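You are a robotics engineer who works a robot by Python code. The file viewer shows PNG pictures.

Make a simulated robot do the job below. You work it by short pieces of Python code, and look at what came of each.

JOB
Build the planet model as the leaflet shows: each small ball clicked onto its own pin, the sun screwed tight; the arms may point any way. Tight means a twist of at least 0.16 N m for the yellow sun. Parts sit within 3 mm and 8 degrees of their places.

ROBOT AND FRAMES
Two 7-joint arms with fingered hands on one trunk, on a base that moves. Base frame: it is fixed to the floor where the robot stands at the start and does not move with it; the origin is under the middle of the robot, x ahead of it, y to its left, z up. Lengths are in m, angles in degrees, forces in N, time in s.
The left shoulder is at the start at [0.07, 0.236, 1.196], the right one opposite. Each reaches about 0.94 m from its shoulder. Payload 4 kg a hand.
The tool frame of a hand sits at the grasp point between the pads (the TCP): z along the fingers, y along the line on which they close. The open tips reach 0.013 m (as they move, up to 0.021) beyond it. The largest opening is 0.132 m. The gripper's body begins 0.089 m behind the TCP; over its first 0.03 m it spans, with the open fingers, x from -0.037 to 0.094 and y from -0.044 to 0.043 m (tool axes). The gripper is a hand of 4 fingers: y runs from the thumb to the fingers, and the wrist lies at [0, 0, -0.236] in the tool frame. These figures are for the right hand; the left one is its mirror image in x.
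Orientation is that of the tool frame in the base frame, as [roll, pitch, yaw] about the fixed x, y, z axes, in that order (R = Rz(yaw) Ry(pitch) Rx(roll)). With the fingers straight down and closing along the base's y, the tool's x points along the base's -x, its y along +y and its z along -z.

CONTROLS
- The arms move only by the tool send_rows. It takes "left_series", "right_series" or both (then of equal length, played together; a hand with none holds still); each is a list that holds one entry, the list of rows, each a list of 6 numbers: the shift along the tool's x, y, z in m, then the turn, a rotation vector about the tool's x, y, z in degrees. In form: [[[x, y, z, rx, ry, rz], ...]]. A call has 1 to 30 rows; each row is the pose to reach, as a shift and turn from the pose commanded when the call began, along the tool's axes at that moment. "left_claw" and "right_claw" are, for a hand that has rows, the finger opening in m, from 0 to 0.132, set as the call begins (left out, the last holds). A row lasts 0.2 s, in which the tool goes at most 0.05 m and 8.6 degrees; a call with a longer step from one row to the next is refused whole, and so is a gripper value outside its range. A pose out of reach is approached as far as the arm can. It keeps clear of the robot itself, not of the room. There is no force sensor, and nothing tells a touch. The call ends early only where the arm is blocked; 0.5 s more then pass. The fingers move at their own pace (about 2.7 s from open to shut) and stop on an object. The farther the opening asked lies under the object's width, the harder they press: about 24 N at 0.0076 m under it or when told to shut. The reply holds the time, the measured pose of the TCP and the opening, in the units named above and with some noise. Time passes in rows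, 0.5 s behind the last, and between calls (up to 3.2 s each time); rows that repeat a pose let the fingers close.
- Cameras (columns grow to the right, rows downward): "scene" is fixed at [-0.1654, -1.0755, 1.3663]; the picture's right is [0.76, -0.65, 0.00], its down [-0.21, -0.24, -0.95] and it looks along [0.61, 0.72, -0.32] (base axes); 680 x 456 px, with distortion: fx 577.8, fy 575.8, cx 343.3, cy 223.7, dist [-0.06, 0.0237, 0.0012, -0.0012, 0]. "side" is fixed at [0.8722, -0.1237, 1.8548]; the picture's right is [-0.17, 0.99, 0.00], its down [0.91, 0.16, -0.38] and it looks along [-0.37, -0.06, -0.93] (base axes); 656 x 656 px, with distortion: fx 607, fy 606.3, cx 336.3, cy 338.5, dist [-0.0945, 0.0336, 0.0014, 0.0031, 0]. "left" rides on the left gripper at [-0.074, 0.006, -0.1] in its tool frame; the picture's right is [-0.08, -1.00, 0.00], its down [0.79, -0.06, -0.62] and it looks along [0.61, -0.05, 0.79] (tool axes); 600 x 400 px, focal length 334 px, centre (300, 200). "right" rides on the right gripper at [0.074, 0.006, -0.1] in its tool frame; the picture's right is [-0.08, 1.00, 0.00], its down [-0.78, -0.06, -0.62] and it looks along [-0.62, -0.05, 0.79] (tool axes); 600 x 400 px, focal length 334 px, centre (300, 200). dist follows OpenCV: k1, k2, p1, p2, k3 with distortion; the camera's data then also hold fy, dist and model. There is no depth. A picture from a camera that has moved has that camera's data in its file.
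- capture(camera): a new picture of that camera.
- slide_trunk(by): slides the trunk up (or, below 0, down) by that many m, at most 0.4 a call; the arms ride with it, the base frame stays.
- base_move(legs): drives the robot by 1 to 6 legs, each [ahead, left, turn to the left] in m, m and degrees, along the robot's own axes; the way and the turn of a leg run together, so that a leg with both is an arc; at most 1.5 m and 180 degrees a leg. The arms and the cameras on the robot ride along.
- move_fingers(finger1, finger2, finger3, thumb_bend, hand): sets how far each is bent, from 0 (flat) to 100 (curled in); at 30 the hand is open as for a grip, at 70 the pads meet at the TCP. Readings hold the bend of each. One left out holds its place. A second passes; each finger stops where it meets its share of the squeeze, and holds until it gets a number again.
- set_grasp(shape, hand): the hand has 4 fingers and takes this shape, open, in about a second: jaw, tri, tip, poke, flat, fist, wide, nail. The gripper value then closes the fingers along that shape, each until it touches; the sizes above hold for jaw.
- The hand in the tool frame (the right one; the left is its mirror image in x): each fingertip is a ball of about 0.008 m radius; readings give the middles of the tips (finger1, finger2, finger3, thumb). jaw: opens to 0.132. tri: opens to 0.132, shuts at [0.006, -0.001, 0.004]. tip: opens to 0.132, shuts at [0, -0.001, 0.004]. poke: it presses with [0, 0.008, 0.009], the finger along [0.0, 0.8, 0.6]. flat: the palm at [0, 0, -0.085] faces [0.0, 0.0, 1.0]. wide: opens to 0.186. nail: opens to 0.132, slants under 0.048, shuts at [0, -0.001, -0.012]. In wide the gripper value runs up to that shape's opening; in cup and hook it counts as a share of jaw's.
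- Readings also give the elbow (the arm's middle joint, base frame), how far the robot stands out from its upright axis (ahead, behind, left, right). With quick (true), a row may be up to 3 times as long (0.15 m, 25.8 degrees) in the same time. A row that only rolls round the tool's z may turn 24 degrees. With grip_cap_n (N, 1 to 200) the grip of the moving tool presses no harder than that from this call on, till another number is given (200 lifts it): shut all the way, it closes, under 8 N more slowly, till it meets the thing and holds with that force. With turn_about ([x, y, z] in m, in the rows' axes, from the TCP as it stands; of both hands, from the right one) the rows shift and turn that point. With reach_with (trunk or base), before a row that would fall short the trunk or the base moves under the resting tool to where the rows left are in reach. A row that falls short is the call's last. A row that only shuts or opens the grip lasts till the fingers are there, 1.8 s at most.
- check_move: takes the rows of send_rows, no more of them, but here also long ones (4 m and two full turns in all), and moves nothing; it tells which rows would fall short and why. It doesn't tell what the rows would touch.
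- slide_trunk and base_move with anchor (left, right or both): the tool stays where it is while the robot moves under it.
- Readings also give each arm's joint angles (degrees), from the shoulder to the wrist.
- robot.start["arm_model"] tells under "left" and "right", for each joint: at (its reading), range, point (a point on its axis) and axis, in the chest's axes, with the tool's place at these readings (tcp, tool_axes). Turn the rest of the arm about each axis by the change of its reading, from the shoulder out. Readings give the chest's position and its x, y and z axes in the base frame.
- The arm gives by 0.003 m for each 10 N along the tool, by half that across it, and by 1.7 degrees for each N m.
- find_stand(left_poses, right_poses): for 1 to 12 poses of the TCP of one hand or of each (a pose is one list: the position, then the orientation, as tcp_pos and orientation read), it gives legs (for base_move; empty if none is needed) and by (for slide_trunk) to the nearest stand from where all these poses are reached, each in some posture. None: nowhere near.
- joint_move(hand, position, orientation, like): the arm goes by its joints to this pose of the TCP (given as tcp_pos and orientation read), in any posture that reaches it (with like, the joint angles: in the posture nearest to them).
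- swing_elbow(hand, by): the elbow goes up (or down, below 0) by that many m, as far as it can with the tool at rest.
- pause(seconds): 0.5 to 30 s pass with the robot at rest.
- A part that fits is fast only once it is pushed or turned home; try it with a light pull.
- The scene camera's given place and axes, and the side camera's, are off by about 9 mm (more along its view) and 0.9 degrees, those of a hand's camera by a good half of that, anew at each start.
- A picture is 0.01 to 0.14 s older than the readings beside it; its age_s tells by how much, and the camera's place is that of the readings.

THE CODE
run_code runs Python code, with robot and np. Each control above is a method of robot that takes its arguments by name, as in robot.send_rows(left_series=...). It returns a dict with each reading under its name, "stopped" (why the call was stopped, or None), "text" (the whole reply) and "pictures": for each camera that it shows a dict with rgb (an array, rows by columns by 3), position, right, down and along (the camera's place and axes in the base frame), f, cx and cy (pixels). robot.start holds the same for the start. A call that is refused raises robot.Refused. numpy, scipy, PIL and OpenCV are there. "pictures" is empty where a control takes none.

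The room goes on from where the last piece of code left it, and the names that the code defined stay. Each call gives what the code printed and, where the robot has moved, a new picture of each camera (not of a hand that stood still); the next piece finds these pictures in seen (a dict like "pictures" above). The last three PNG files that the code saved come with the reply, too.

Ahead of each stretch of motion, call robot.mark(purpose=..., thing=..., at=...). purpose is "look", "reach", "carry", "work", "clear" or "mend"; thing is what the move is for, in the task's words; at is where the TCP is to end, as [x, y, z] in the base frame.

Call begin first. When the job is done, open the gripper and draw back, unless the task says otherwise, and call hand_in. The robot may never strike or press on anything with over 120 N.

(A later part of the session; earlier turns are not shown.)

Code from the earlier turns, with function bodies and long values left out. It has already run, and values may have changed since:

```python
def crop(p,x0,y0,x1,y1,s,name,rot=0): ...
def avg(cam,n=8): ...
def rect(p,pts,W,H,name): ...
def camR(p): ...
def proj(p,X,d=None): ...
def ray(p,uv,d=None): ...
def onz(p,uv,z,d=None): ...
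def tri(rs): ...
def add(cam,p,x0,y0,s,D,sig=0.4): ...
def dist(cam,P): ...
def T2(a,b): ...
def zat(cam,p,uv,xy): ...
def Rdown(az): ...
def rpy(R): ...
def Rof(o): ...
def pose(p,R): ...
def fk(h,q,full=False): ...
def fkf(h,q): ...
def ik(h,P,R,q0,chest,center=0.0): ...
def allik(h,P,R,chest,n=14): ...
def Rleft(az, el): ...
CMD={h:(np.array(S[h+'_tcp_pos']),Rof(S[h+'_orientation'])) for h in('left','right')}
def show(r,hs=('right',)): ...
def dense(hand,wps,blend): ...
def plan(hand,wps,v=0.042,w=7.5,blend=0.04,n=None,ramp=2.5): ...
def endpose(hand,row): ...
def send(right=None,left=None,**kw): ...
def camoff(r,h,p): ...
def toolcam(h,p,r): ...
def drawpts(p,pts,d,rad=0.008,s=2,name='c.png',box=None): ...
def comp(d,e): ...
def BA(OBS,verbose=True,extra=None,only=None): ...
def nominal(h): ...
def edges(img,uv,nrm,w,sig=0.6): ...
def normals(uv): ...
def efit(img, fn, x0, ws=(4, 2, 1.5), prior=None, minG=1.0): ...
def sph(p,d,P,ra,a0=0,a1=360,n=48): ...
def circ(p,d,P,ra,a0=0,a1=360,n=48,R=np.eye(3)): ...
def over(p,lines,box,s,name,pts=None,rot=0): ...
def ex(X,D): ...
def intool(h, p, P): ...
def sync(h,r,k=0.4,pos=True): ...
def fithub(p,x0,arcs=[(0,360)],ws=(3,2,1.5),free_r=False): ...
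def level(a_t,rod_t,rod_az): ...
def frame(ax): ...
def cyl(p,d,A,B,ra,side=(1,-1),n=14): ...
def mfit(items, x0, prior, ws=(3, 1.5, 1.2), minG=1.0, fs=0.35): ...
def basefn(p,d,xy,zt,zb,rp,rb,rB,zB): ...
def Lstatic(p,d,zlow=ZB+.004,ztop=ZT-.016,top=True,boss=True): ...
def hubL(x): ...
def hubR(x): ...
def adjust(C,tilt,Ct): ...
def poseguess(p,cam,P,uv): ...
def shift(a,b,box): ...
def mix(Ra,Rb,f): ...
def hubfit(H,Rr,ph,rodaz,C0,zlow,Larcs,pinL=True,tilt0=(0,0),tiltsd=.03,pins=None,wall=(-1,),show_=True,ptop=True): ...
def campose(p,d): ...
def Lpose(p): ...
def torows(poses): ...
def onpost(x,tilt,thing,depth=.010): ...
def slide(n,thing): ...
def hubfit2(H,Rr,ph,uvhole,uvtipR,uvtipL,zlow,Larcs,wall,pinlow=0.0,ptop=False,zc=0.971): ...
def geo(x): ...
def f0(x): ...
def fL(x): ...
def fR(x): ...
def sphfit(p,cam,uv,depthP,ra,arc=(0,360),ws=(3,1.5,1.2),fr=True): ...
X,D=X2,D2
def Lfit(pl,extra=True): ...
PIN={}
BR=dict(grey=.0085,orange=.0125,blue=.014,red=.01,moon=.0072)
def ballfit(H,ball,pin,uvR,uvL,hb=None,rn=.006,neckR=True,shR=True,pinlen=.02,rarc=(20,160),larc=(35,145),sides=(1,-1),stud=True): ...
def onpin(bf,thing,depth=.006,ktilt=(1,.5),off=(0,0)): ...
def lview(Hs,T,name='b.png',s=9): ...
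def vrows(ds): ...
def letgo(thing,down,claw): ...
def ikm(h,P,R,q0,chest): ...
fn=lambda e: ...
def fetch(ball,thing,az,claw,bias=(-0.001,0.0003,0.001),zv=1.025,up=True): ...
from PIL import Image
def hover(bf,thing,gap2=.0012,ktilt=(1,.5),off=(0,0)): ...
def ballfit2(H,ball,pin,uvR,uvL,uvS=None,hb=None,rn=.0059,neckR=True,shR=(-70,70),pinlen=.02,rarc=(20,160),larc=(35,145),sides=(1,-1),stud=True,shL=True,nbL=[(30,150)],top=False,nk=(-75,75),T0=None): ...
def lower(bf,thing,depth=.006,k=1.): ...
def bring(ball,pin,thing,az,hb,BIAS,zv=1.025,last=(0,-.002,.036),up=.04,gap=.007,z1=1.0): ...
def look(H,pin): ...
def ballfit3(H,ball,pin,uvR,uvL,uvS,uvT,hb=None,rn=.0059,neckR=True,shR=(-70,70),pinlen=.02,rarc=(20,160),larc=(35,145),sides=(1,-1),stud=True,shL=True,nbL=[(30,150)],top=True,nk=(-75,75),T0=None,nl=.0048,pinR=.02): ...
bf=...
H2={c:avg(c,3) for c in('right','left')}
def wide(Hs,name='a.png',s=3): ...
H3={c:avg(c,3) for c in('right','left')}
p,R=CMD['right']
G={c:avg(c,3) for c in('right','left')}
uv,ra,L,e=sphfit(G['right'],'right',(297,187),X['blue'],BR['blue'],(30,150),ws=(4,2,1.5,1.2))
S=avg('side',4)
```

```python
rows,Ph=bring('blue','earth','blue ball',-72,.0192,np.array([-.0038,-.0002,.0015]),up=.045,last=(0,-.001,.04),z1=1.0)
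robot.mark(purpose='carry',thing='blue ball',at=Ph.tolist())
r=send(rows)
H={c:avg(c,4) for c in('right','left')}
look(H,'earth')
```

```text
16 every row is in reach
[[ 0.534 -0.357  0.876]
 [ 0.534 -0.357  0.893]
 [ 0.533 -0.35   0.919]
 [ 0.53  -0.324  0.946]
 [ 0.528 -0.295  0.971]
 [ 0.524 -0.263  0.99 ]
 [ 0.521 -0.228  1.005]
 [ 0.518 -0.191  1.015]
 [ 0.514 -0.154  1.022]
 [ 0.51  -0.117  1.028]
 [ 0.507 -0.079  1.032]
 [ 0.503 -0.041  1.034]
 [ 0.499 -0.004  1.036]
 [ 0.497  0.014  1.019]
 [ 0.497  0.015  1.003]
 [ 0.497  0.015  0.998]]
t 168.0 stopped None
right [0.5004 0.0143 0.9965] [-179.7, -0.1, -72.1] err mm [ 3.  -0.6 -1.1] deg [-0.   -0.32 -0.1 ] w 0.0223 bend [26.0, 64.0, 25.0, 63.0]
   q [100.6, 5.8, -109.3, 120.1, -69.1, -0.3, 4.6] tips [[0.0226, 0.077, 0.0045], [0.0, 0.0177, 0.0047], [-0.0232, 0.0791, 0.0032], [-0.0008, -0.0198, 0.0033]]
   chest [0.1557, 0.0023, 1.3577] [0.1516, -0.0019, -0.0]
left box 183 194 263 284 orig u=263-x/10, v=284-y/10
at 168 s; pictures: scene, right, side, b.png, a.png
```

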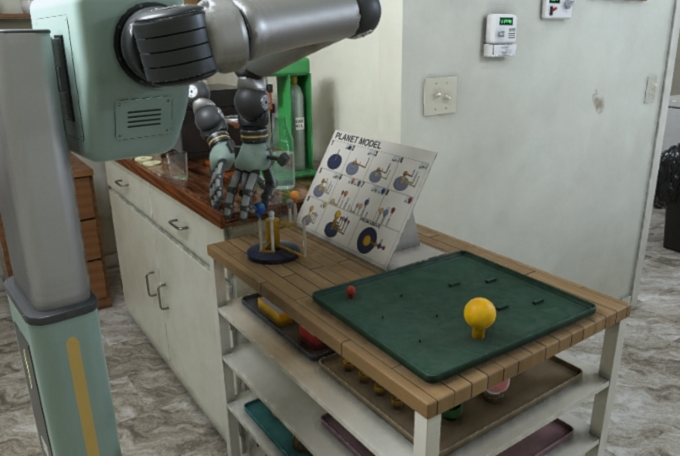

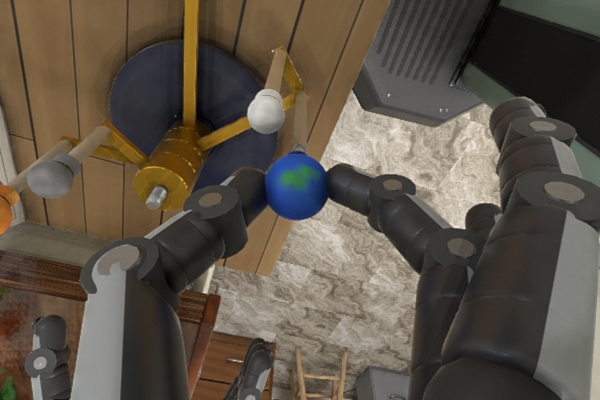

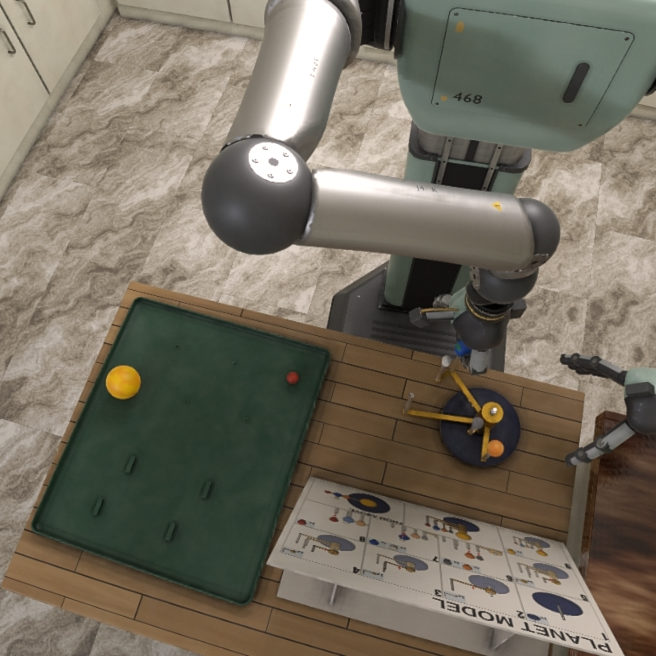

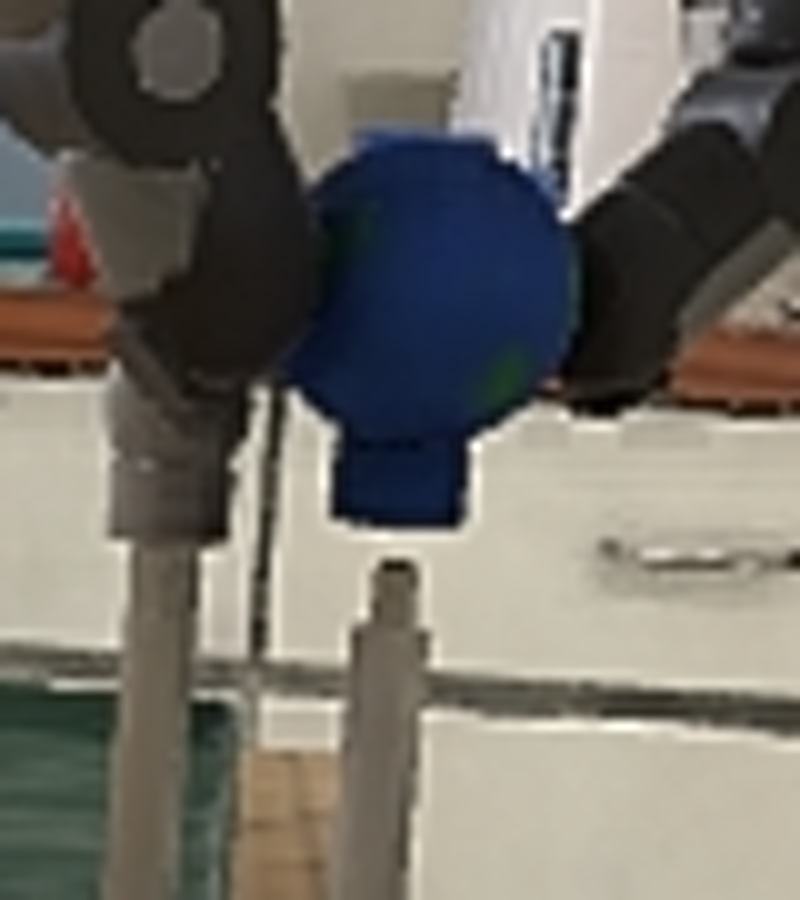

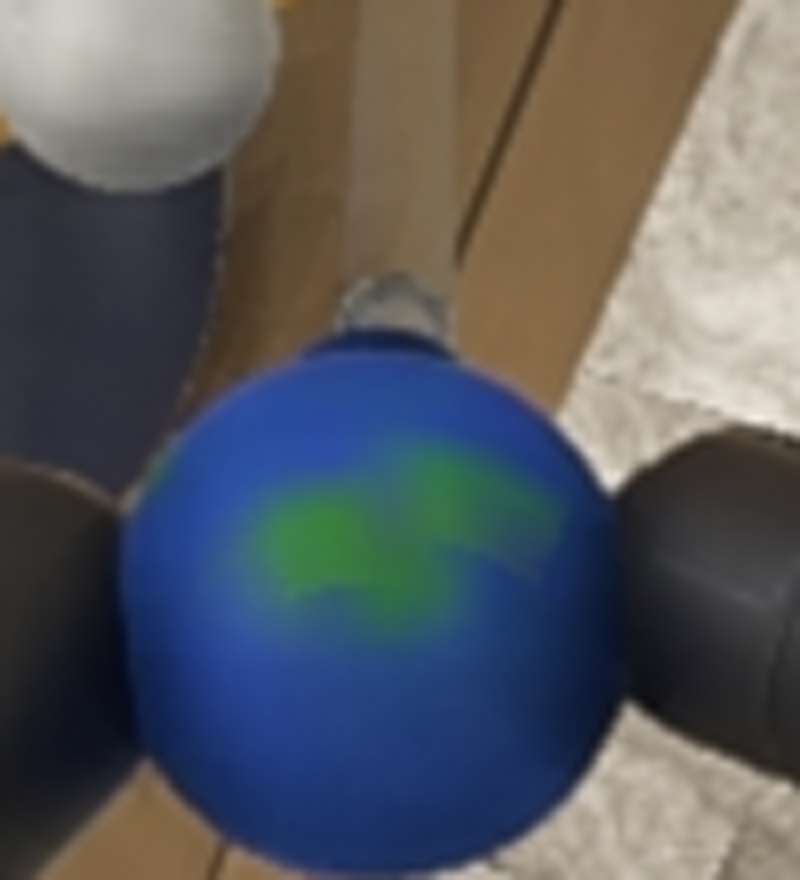

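```python
bf=ballfit3(H,'blue','earth',(297.2,187.3),(263-42.2,284-29.5),(299.3,144.3),(263-39.1,284-62.8),hb=.0198,rarc=(30,150),larc=(215,240),nl=.005,shR=(-60,60),nk=(-35,35))
```

```text
ball [0.5027 0.0162 0.9892] pin [0.502  0.0155 0.9658] socket off mm [0.74 0.71 3.71] tilt [-0.3  0.1] sd [0.6 1.4] dims [0.0134 0.0197 0.0059] eR [-2.6 -1.3 -0.4] eL [ 0.4 -2.6  0.2]
at 168 s; pictures: a.png, b.png
```

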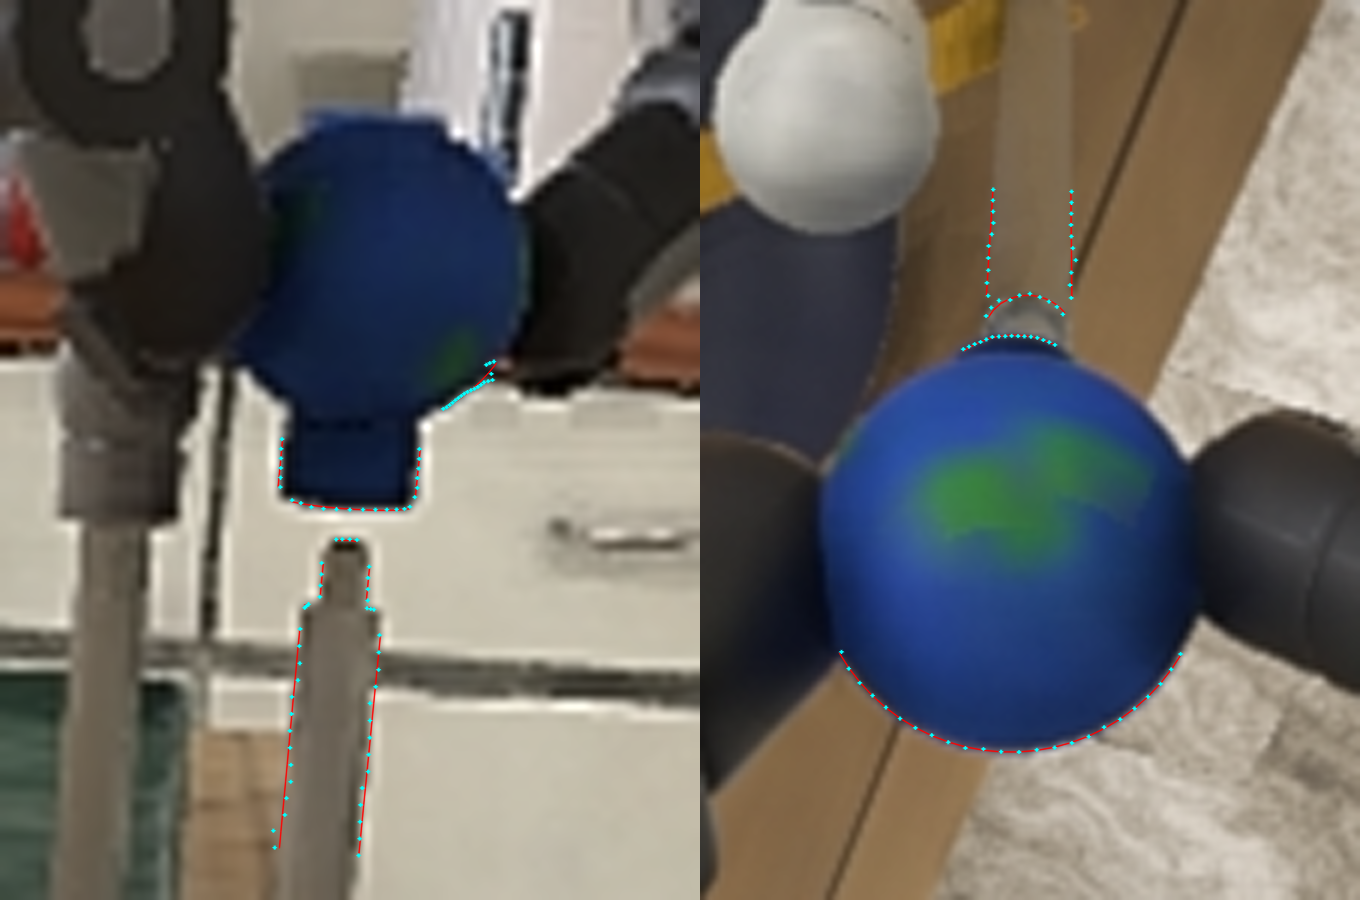

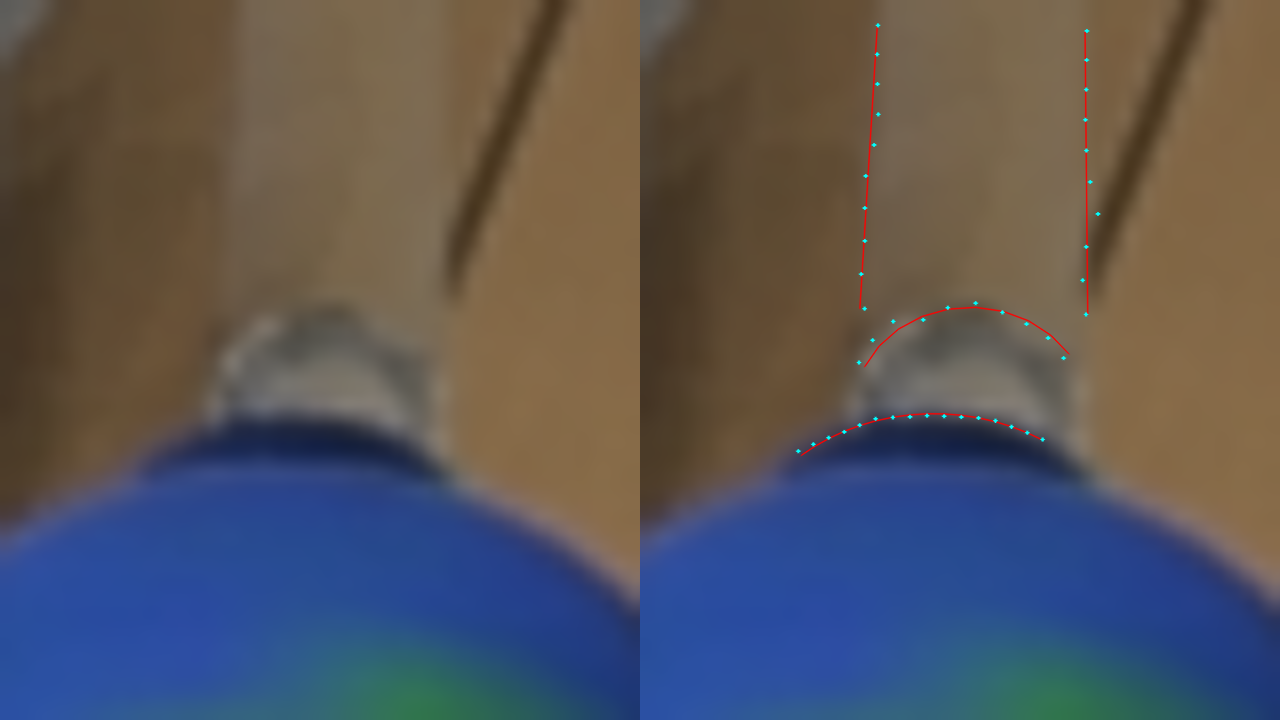

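```python
def lower2(bf,thing,off,depth=.006):
    p,R=CMD['right']; d=(bf['T']-bf['B']); gap=-d[2]; xy=np.r_[d[:2]+off,0]
    poses=[(p+xy+[0,0,-z],R) for z in np.r_[gap*.45,gap*.9,gap+np.linspace(0,depth,4)[1:]]]
    robot.mark(purpose='carry',thing=thing,at=poses[-1][0].tolist())
    return send(torows(poses))
r=lower2(bf,'blue ball',np.array([-.0002,-.0002]))
H1={c:avg(c,3) for c in('right','left')}
lview([H,H1],bf['T'],'b.png',9)
Image.fromarray(np.hstack([over(q['right'],[],(245,85,355,235),6,None) for q in (H,H1)])).save('a.png')
```

```text
t 169.4 stopped None
right [0.4979 0.0143 0.9879] [-179.7, -0.1, -72.1] err mm [ 1.5  0.3 -0. ] deg [-0.   -0.32 -0.1 ] w 0.0226 bend [26.0, 64.0, 25.0, 63.0]
   q [99.5, 5.5, -110.2, 119.7, -68.7, -1.5, 4.3] tips [[0.0226, 0.077, 0.0045], [0.0, 0.0177, 0.0047], [-0.0232, 0.0791, 0.0032], [-0.0008, -0.0198, 0.0033]]
   chest [0.1558, 0.0024, 1.3577] [0.1516, -0.0019, -0.0]
at 169 s; pictures: scene, right, side, b.png, a.png
```

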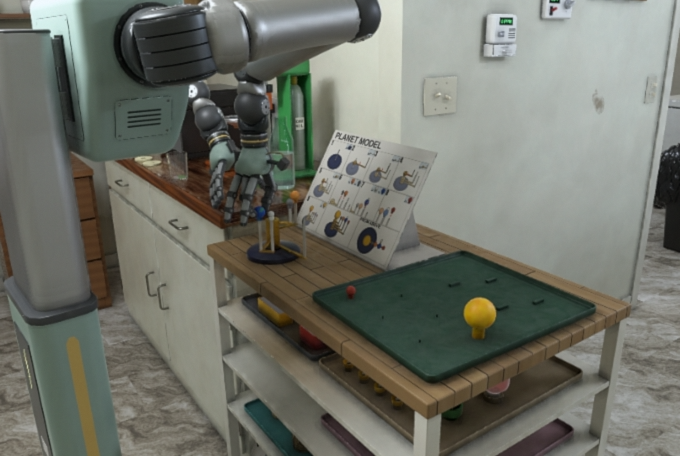

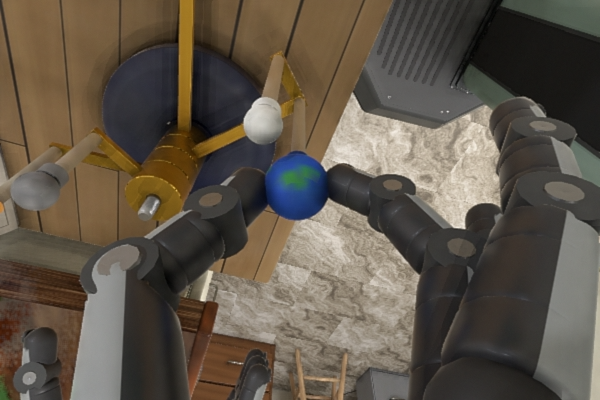

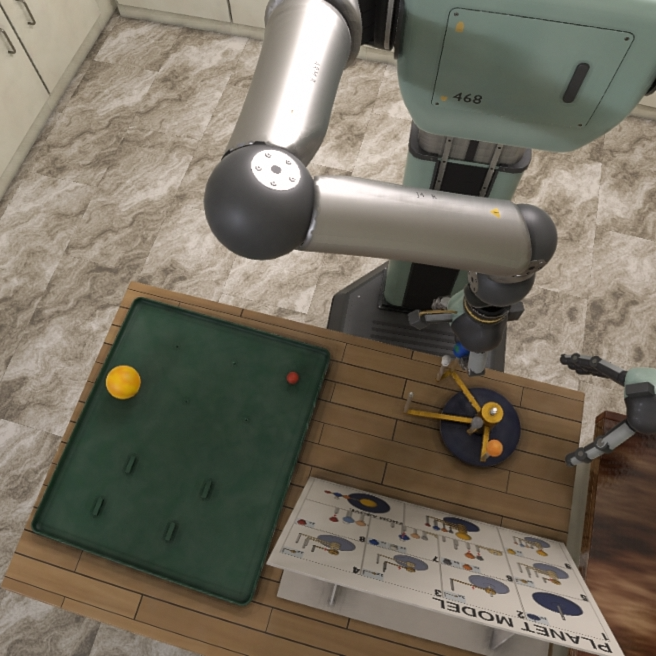

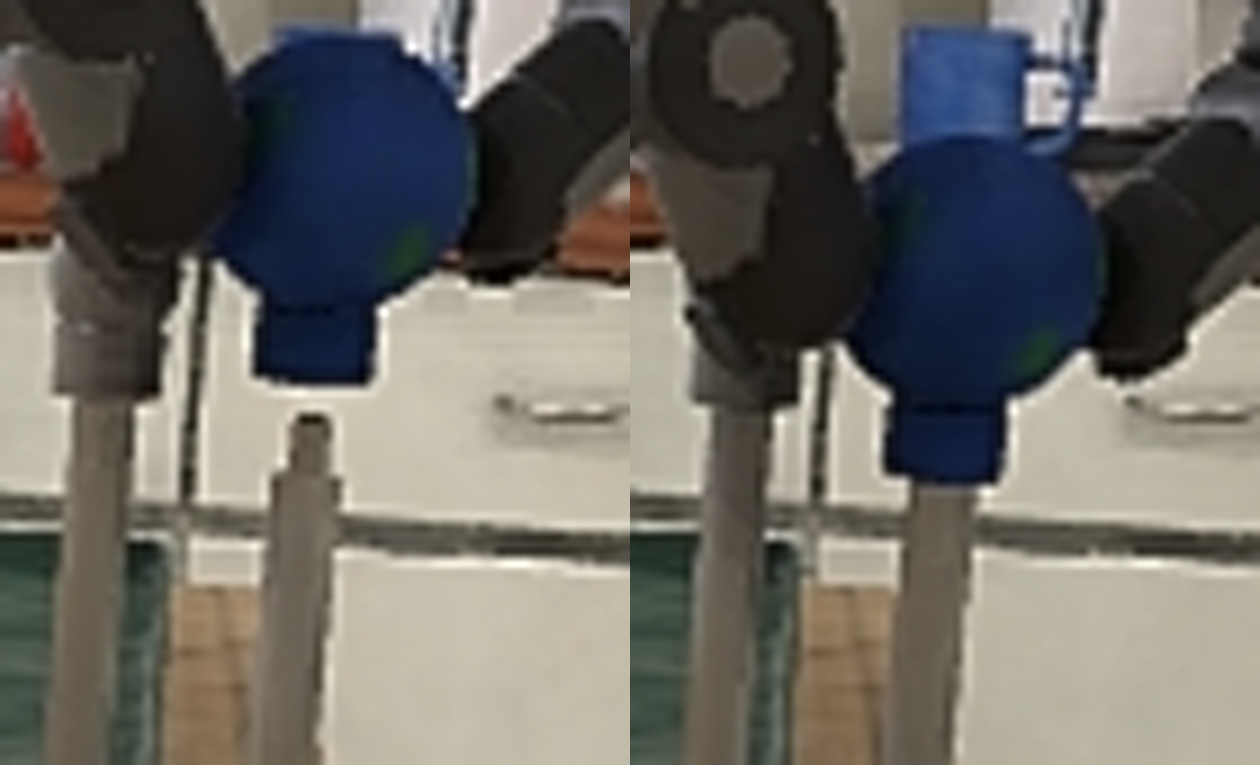

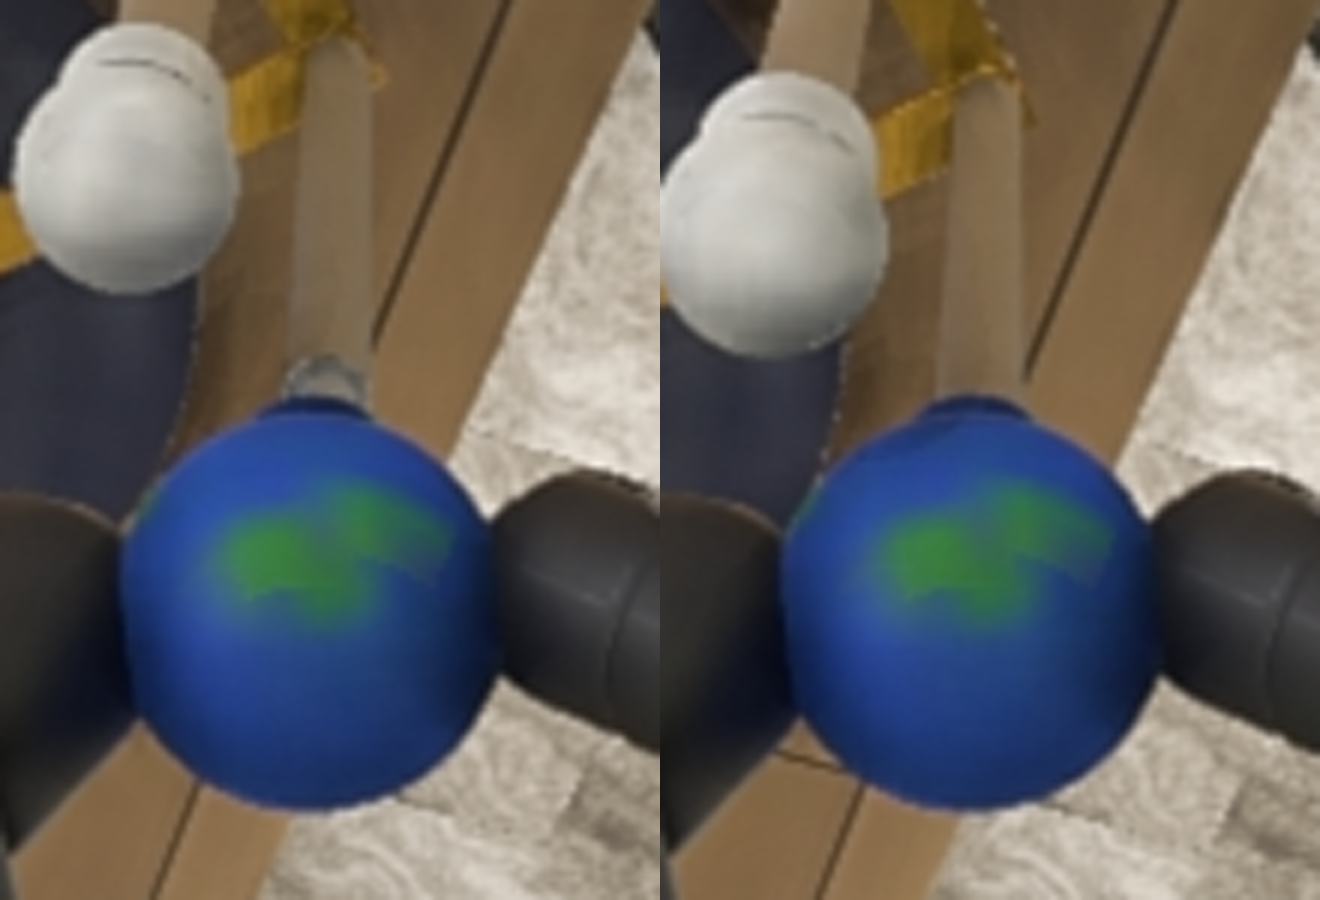

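```python
p,R=CMD['right']; robot.mark(purpose='work',thing='blue ball',at=(p-[0,0,.0025]).tolist())
r=send(vrows([-.0012,-.0025]))
H2={c:avg(c,3) for c in('right','left')}
robot.mark(purpose='work',thing='blue ball',at=(p+[0,0,.003]).tolist())
r=send(vrows([.003,.0055]))
H3={c:avg(c,3) for c in('right','left')}
lview([H1,H2,H3],bf['T'],'b.png',7)
wide([H2,H3])
```

```text
t 170.1 stopped None
right [0.4984 0.0133 0.9857] [-179.7, -0.1, -72.1] err mm [ 2.  -0.7  0.3] deg [-0.   -0.32 -0.1 ] w 0.0229 bend [26.0, 64.0, 25.0, 63.0]
   q [99.3, 5.6, -110.4, 119.7, -68.6, -1.9, 4.2] tips [[0.0226, 0.077, 0.0045], [0.0, 0.0177, 0.0047], [-0.0232, 0.0791, 0.0032], [-0.0008, -0.0198, 0.0033]]
   chest [0.1547, 0.0028, 1.3587] [0.1516, -0.0019, -0.0]
t 170.8 stopped None
right [0.4983 0.0139 0.9889] [-179.7, -0.1, -72.1] err mm [ 1.9 -0.1 -2. ] deg [-0.   -0.32 -0.1 ] w 0.0219 bend [26.0, 65.0, 25.0, 63.0]
   q [99.7, 5.6, -109.9, 119.9, -68.9, -1.3, 4.5] tips [[0.0226, 0.077, 0.0045], [0.0001, 0.0172, 0.0052], [-0.0232, 0.0791, 0.0032], [-0.0008, -0.0198, 0.0033]]
   chest [0.1565, 0.0033, 1.3595] [0.1517, -0.0019, -0.0]
at 171 s; pictures: scene, side, b.png, a.png
```

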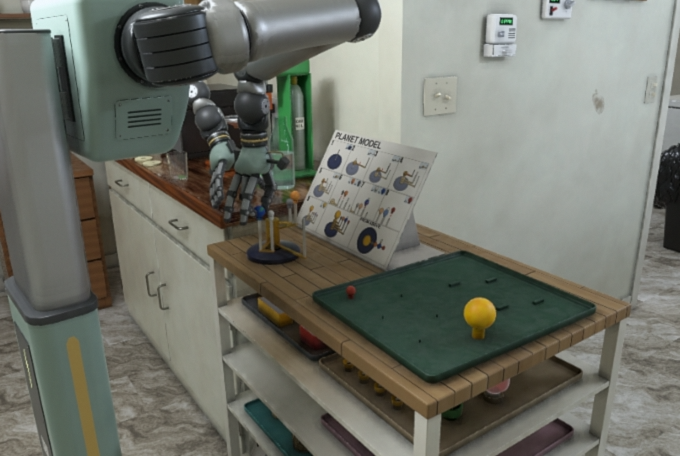

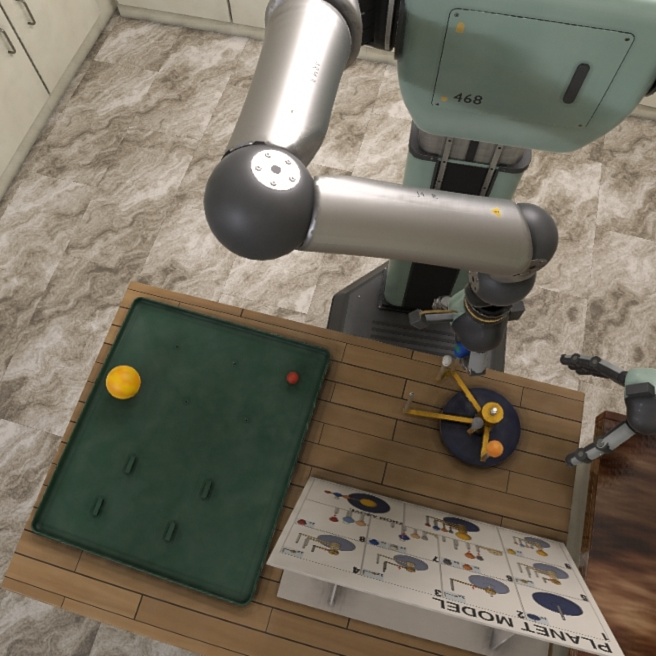

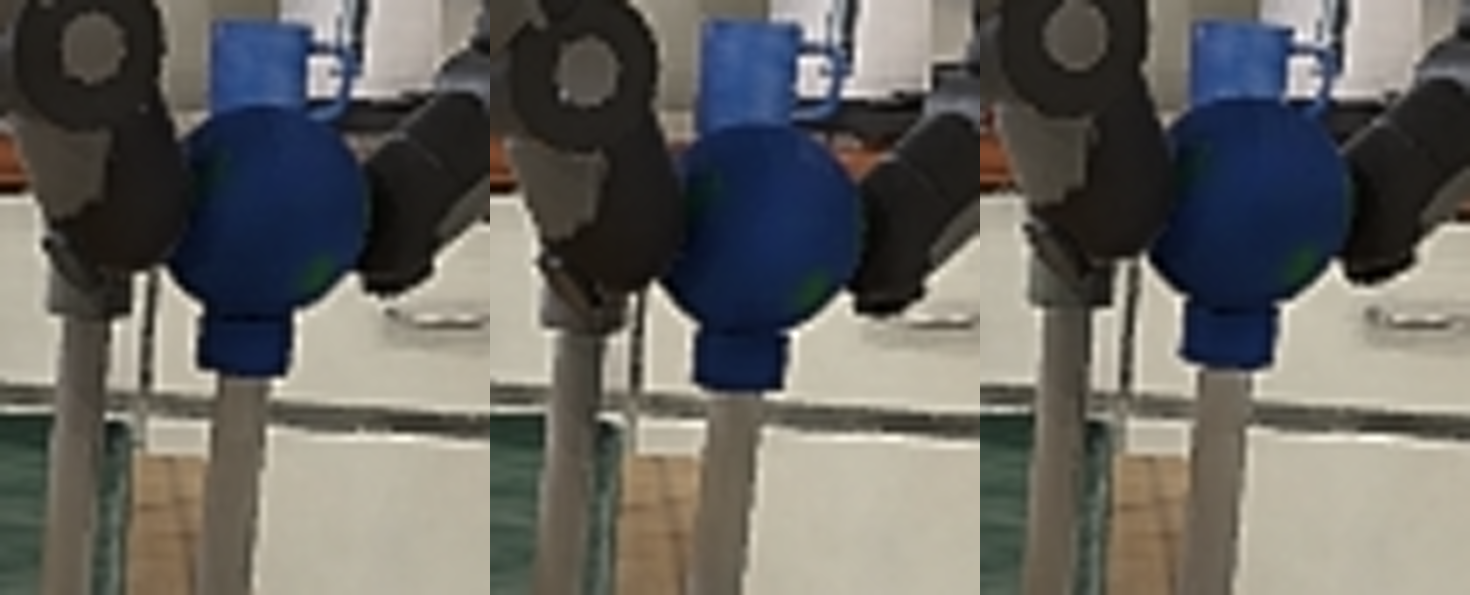

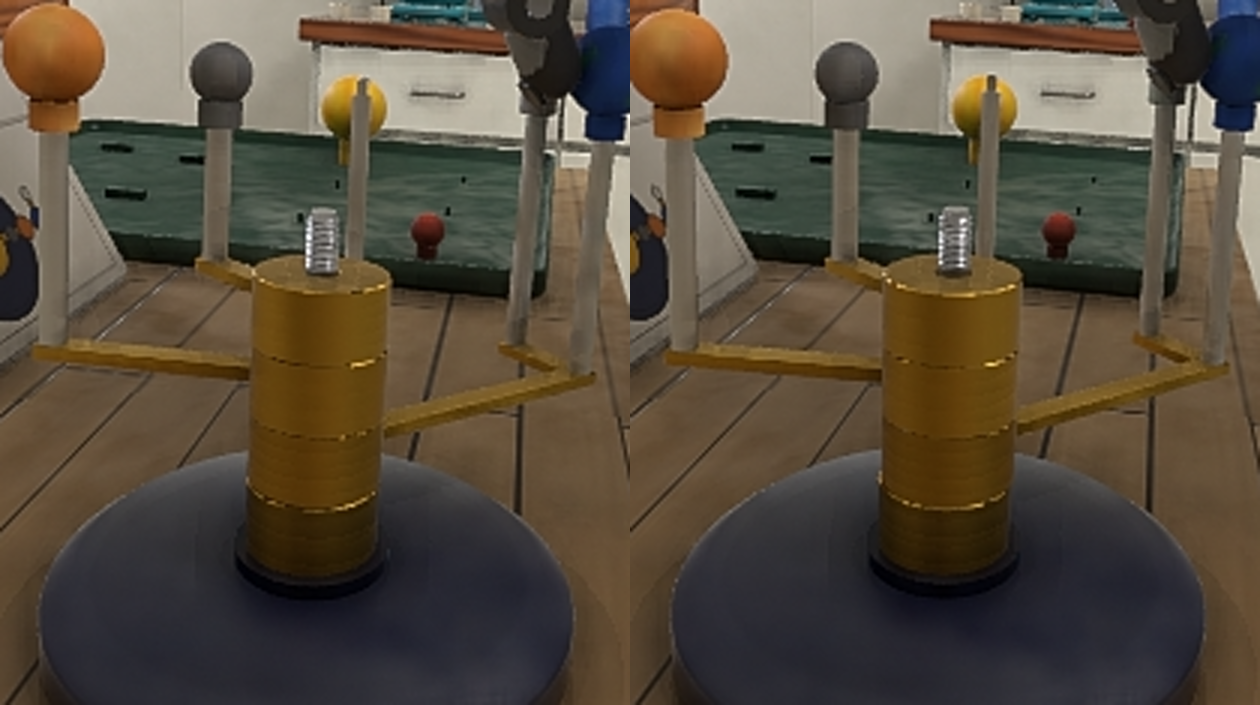

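```python
r=letgo('blue ball',.002,.040)
G,uv=fetch('red','red ball',-97,.037,bias=(-0.0006,-0.0002,0.0014))
```

```text
t 171.9 stopped None
right [0.4976 0.0136 0.9878] [-179.8, -0.1, -72.1] err mm [ 1.2 -0.4 -1.1] deg [-0.03 -0.22 -0.1 ] w 0.0361 bend [20.0, 60.0, 19.0, 59.0]
   q [99.6, 5.6, -110.0, 119.7, -68.9, -1.3, 4.3] tips [[0.0239, 0.0845, 0.0003], [0.0, 0.025, 0.005], [-0.0223, 0.0861, -0.0001], [-0.0001, -0.0277, 0.0022]]
   chest [0.1539, 0.0031, 1.3595] [0.1516, -0.0019, -0.0]
12 every row is in reach
t 175.1 stopped None
right [ 0.548  -0.2498  0.8666] [180.0, -0.1, -96.9] err mm [ 1.3 -1.6 -0.6] deg [-0.1   0.01  0.1 ] w 0.0372 bend [2.0, 59.0, 3.0, 59.0]
   q [87.1, 48.2, -123.5, 116.1, -58.1, -16.9, -19.5] tips [[0.0235, 0.1013, -0.0109], [0.0002, 0.026, 0.005], [-0.0229, 0.099, -0.0088], [0.0003, -0.0278, 0.0037]]
   chest [0.1557, 0.0003, 1.3625] [0.1516, -0.0019, -0.0]
ball px [298.117  187.6113] r 0.009972346059525614
at 175 s; pictures: scene, right, side, a.png, b.png
```

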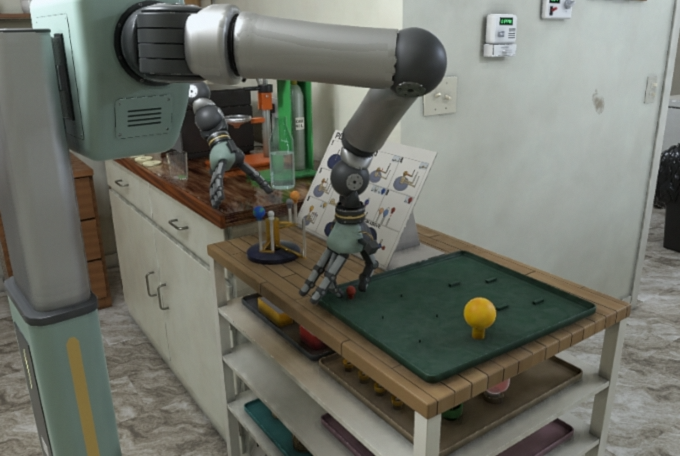

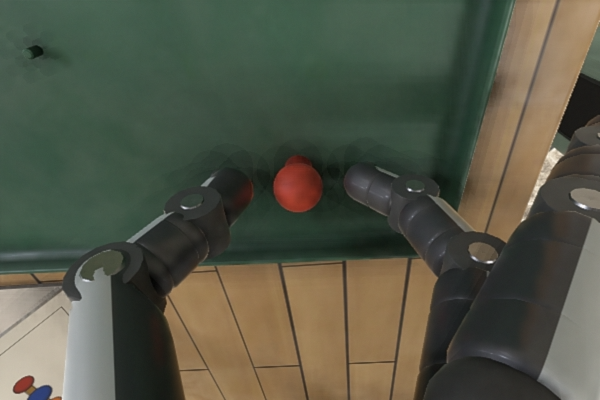

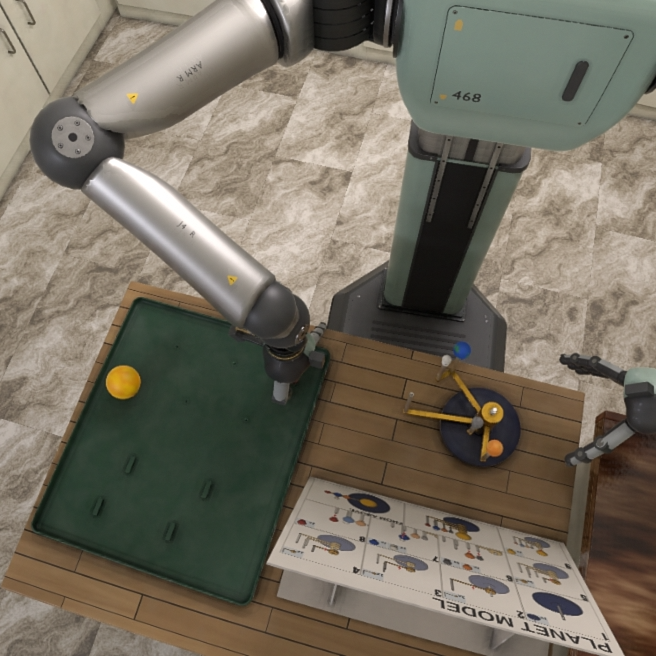

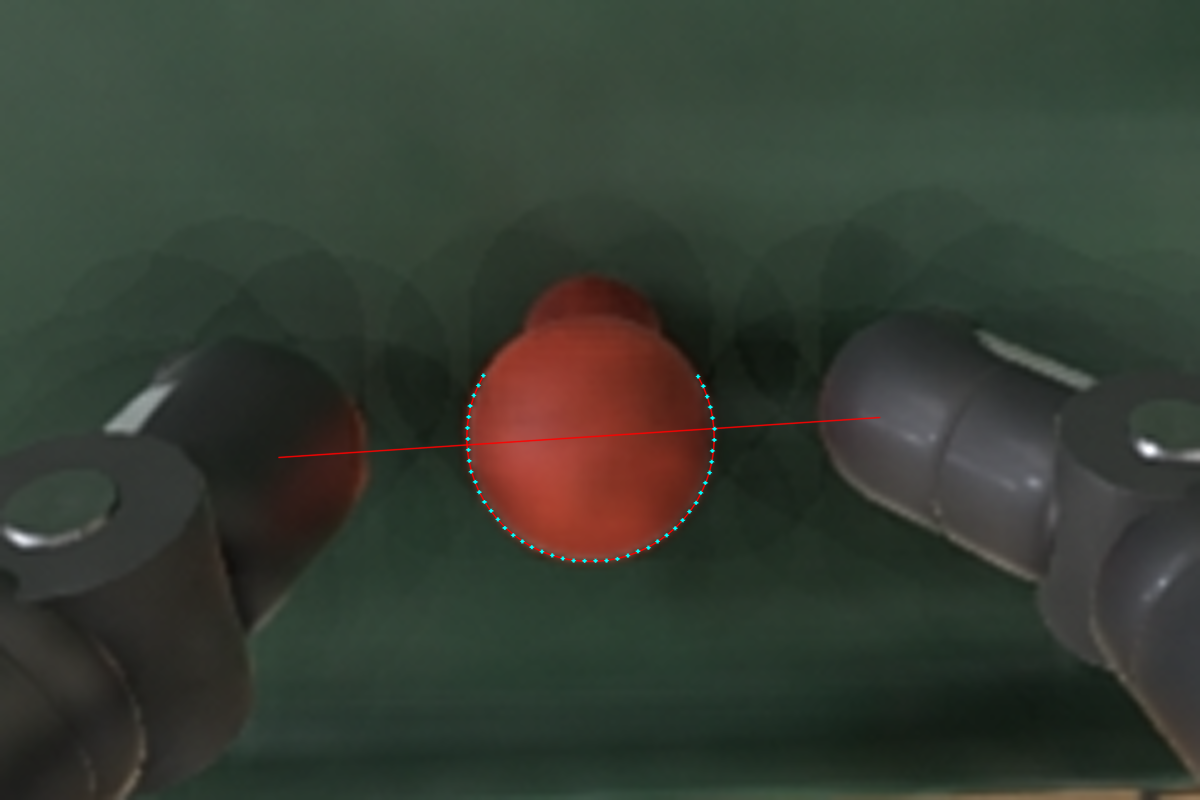

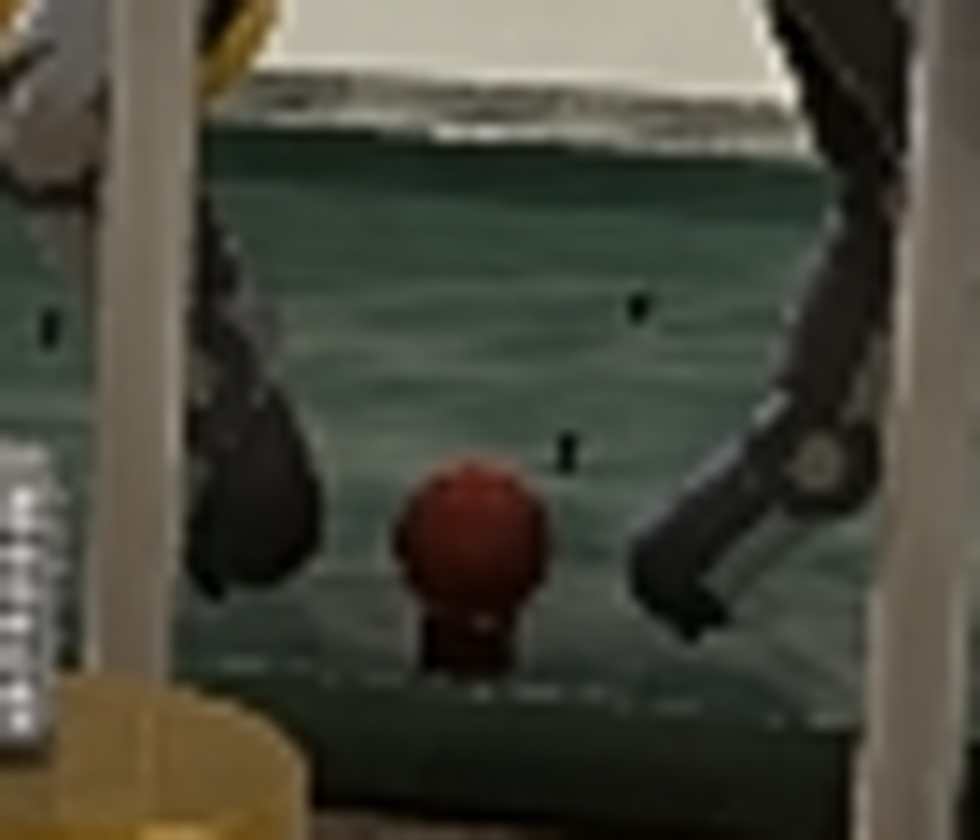

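```python
p,R=CMD['right']
robot.mark(purpose='reach',thing='red ball',at=p.tolist())
r=send([[0.,.0002,0,0,0,0]]*5,right_claw=0.0,grip_cap_n=10)
G={c:avg(c,3) for c in('right','left')}
uv,ra,L,e=sphfit(G['right'],'right',(297,187),X['red'],BR['red'],(30,150),ws=(4,2,1.5,1.2)); print('ball px',uv,'r',ra)
over(G['right'],L+[np.array([[235.7,191.5],[356,183.5]])],(180,100,420,260),5,'a.png',e)
S=avg('side',4)
over(S,[],(395,340,525,480),7,'b.png',np.array([proj(S,PIN[k],D['side'])[0] for k in PIN]))
PIN['mars']=np.array([.5778,-.0505,.9650])
rows,Ph=bring('red','mars','red ball',-78,.0163,np.array([-.0042,-.0003,.0025]),up=.05,last=(0,-.001,.028),z1=.975,zv=1.01)
```

```text
t 177.2 stopped None
right [ 0.5472 -0.2481  0.8657] [180.0, -0.1, -96.9] err mm [ 0.7  0.  -1.5] deg [-0.1   0.01  0.1 ] w 0.016 bend [14.0, 66.0, 14.0, 66.0]
   q [87.0, 48.0, -123.5, 116.0, -58.0, -16.9, -19.4] tips [[0.0236, 0.0897, -0.002], [-0.0003, 0.0163, 0.0053], [-0.0227, 0.0888, -0.0011], [0.0, -0.0158, 0.0035]]
   chest [0.1558, 0.0004, 1.3625] [0.1516, -0.0019, -0.0]
ball px [300.1016 187.2855] r 0.010101366561426479
11 every row is in reach
[[ 0.547 -0.248  0.873]
 [ 0.547 -0.248  0.89 ]
 [ 0.547 -0.243  0.918]
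 [ 0.55  -0.22   0.95 ]
 [ 0.554 -0.191  0.976]
 [ 0.559 -0.157  0.996]
 [ 0.563 -0.121  1.011]
 [ 0.569 -0.082  1.019]
 [ 0.572 -0.055  1.017]
 [ 0.573 -0.051  1.   ]
 [ 0.573 -0.051  0.995]]
at 177 s; pictures: scene, right, side, a.png, b.png
```

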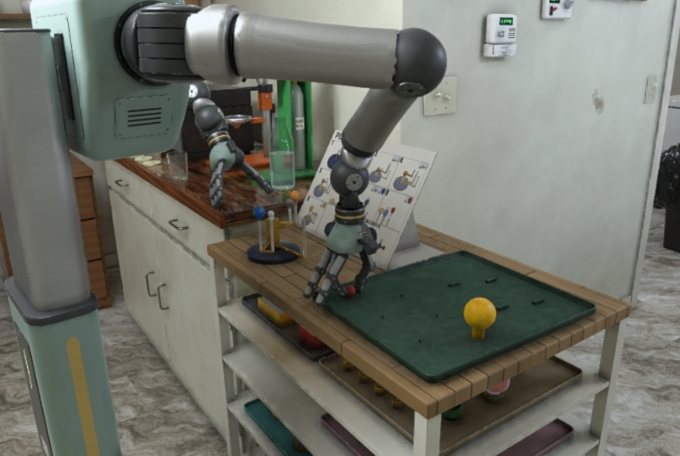

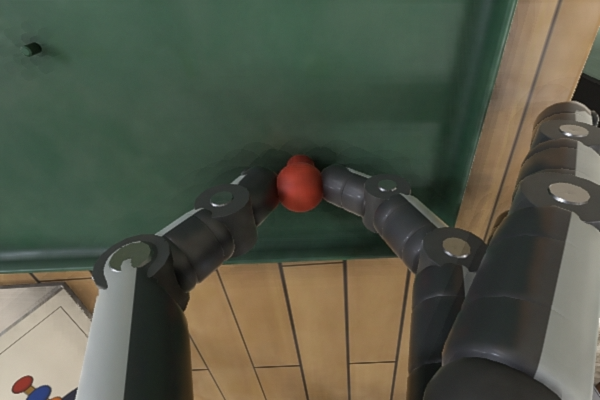

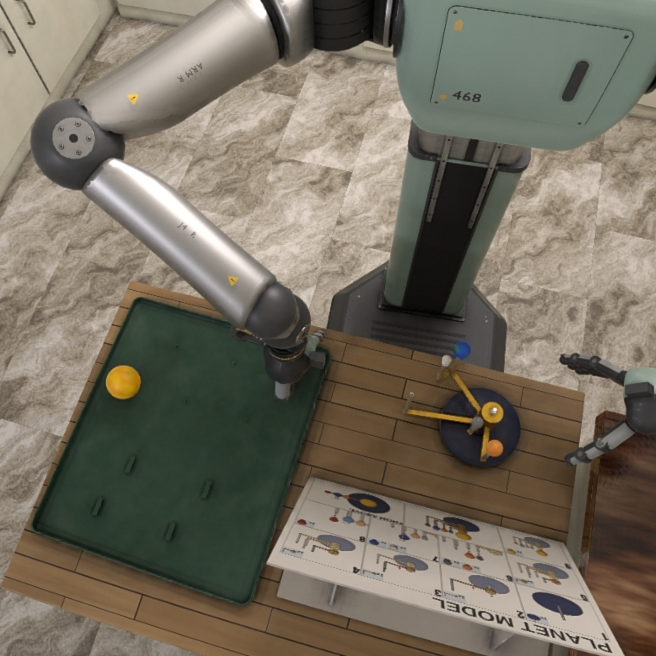

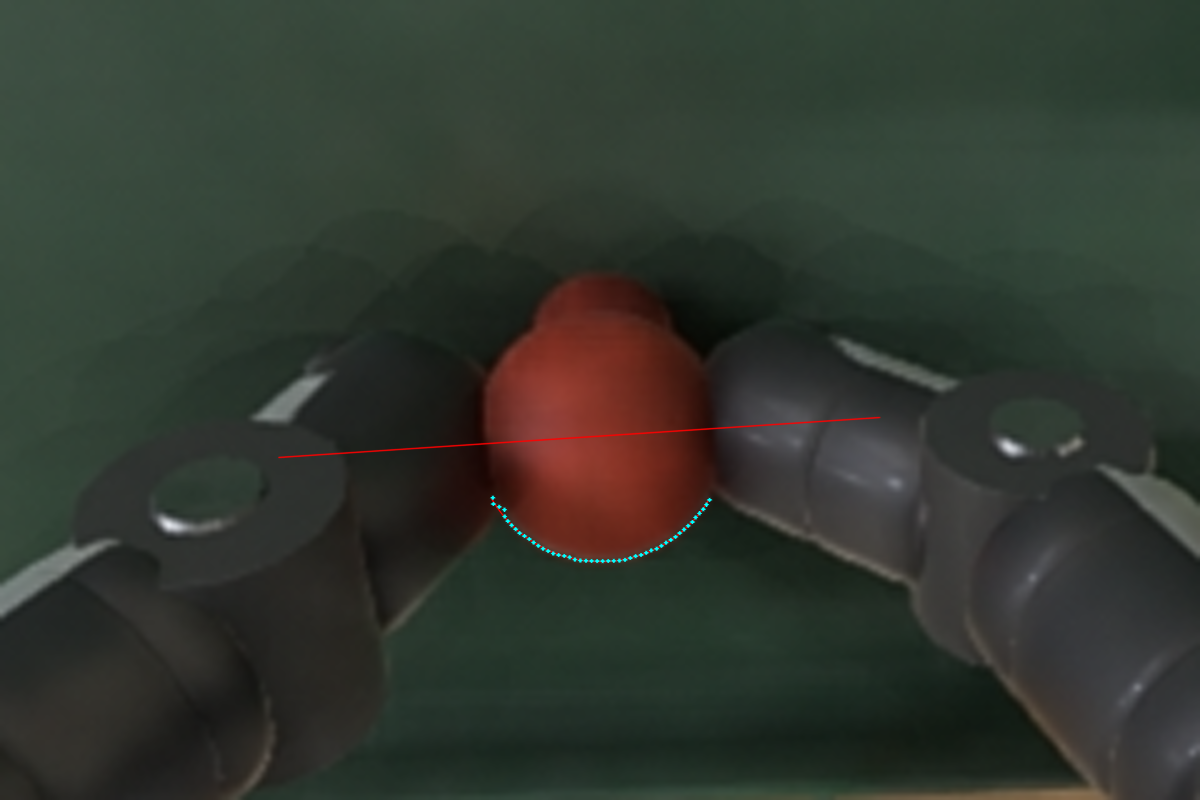

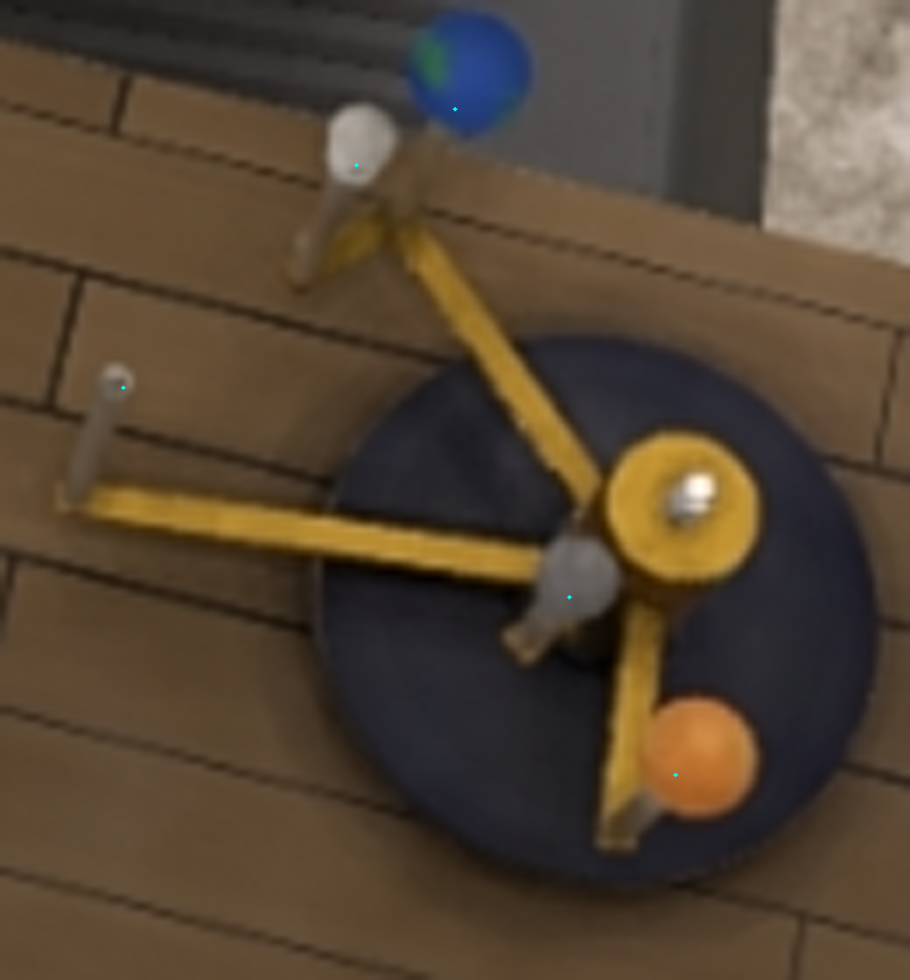

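```python
rows,Ph=bring('red','mars','red ball',-78,.0163,np.array([-.0037,-.0002,.002]),up=.05,last=(0,-.001,.028),z1=.975,zv=1.01)
robot.mark(purpose='carry',thing='red ball',at=Ph.tolist())
r=send(rows)
H={c:avg(c,4) for c in('right','left')}
look(H,'mars')
```

```text
11 every row is in reach
[[ 0.547 -0.248  0.873]
 [ 0.547 -0.248  0.89 ]
 [ 0.547 -0.243  0.918]
 [ 0.55  -0.22   0.95 ]
 [ 0.554 -0.191  0.976]
 [ 0.559 -0.157  0.996]
 [ 0.564 -0.121  1.011]
 [ 0.569 -0.082  1.019]
 [ 0.573 -0.055  1.016]
 [ 0.573 -0.051  1.   ]
 [ 0.573 -0.051  0.994]]
t 179.7 stopped None
right [ 0.5754 -0.0507  0.994 ] [-180.0, 0.0, -78.4] err mm [ 2.3  0.2 -0.3] deg [ 0.  -0.  -0.4] w 0.0159 bend [16.0, 66.0, 18.0, 66.0]
   q [101.4, 17.9, -112.8, 114.6, -68.0, 1.9, -6.6] tips [[0.0226, 0.0882, -0.0015], [-0.0003, 0.0163, 0.0053], [-0.0229, 0.0841, 0.0019], [0.0, -0.0158, 0.0035]]
   chest [0.1558, 0.0023, 1.3577] [0.1516, -0.0019, -0.0]
left box 263 206 343 296 orig u=343-x/10, v=296-y/10
at 180 s; pictures: scene, right, side, b.png, a.png
```

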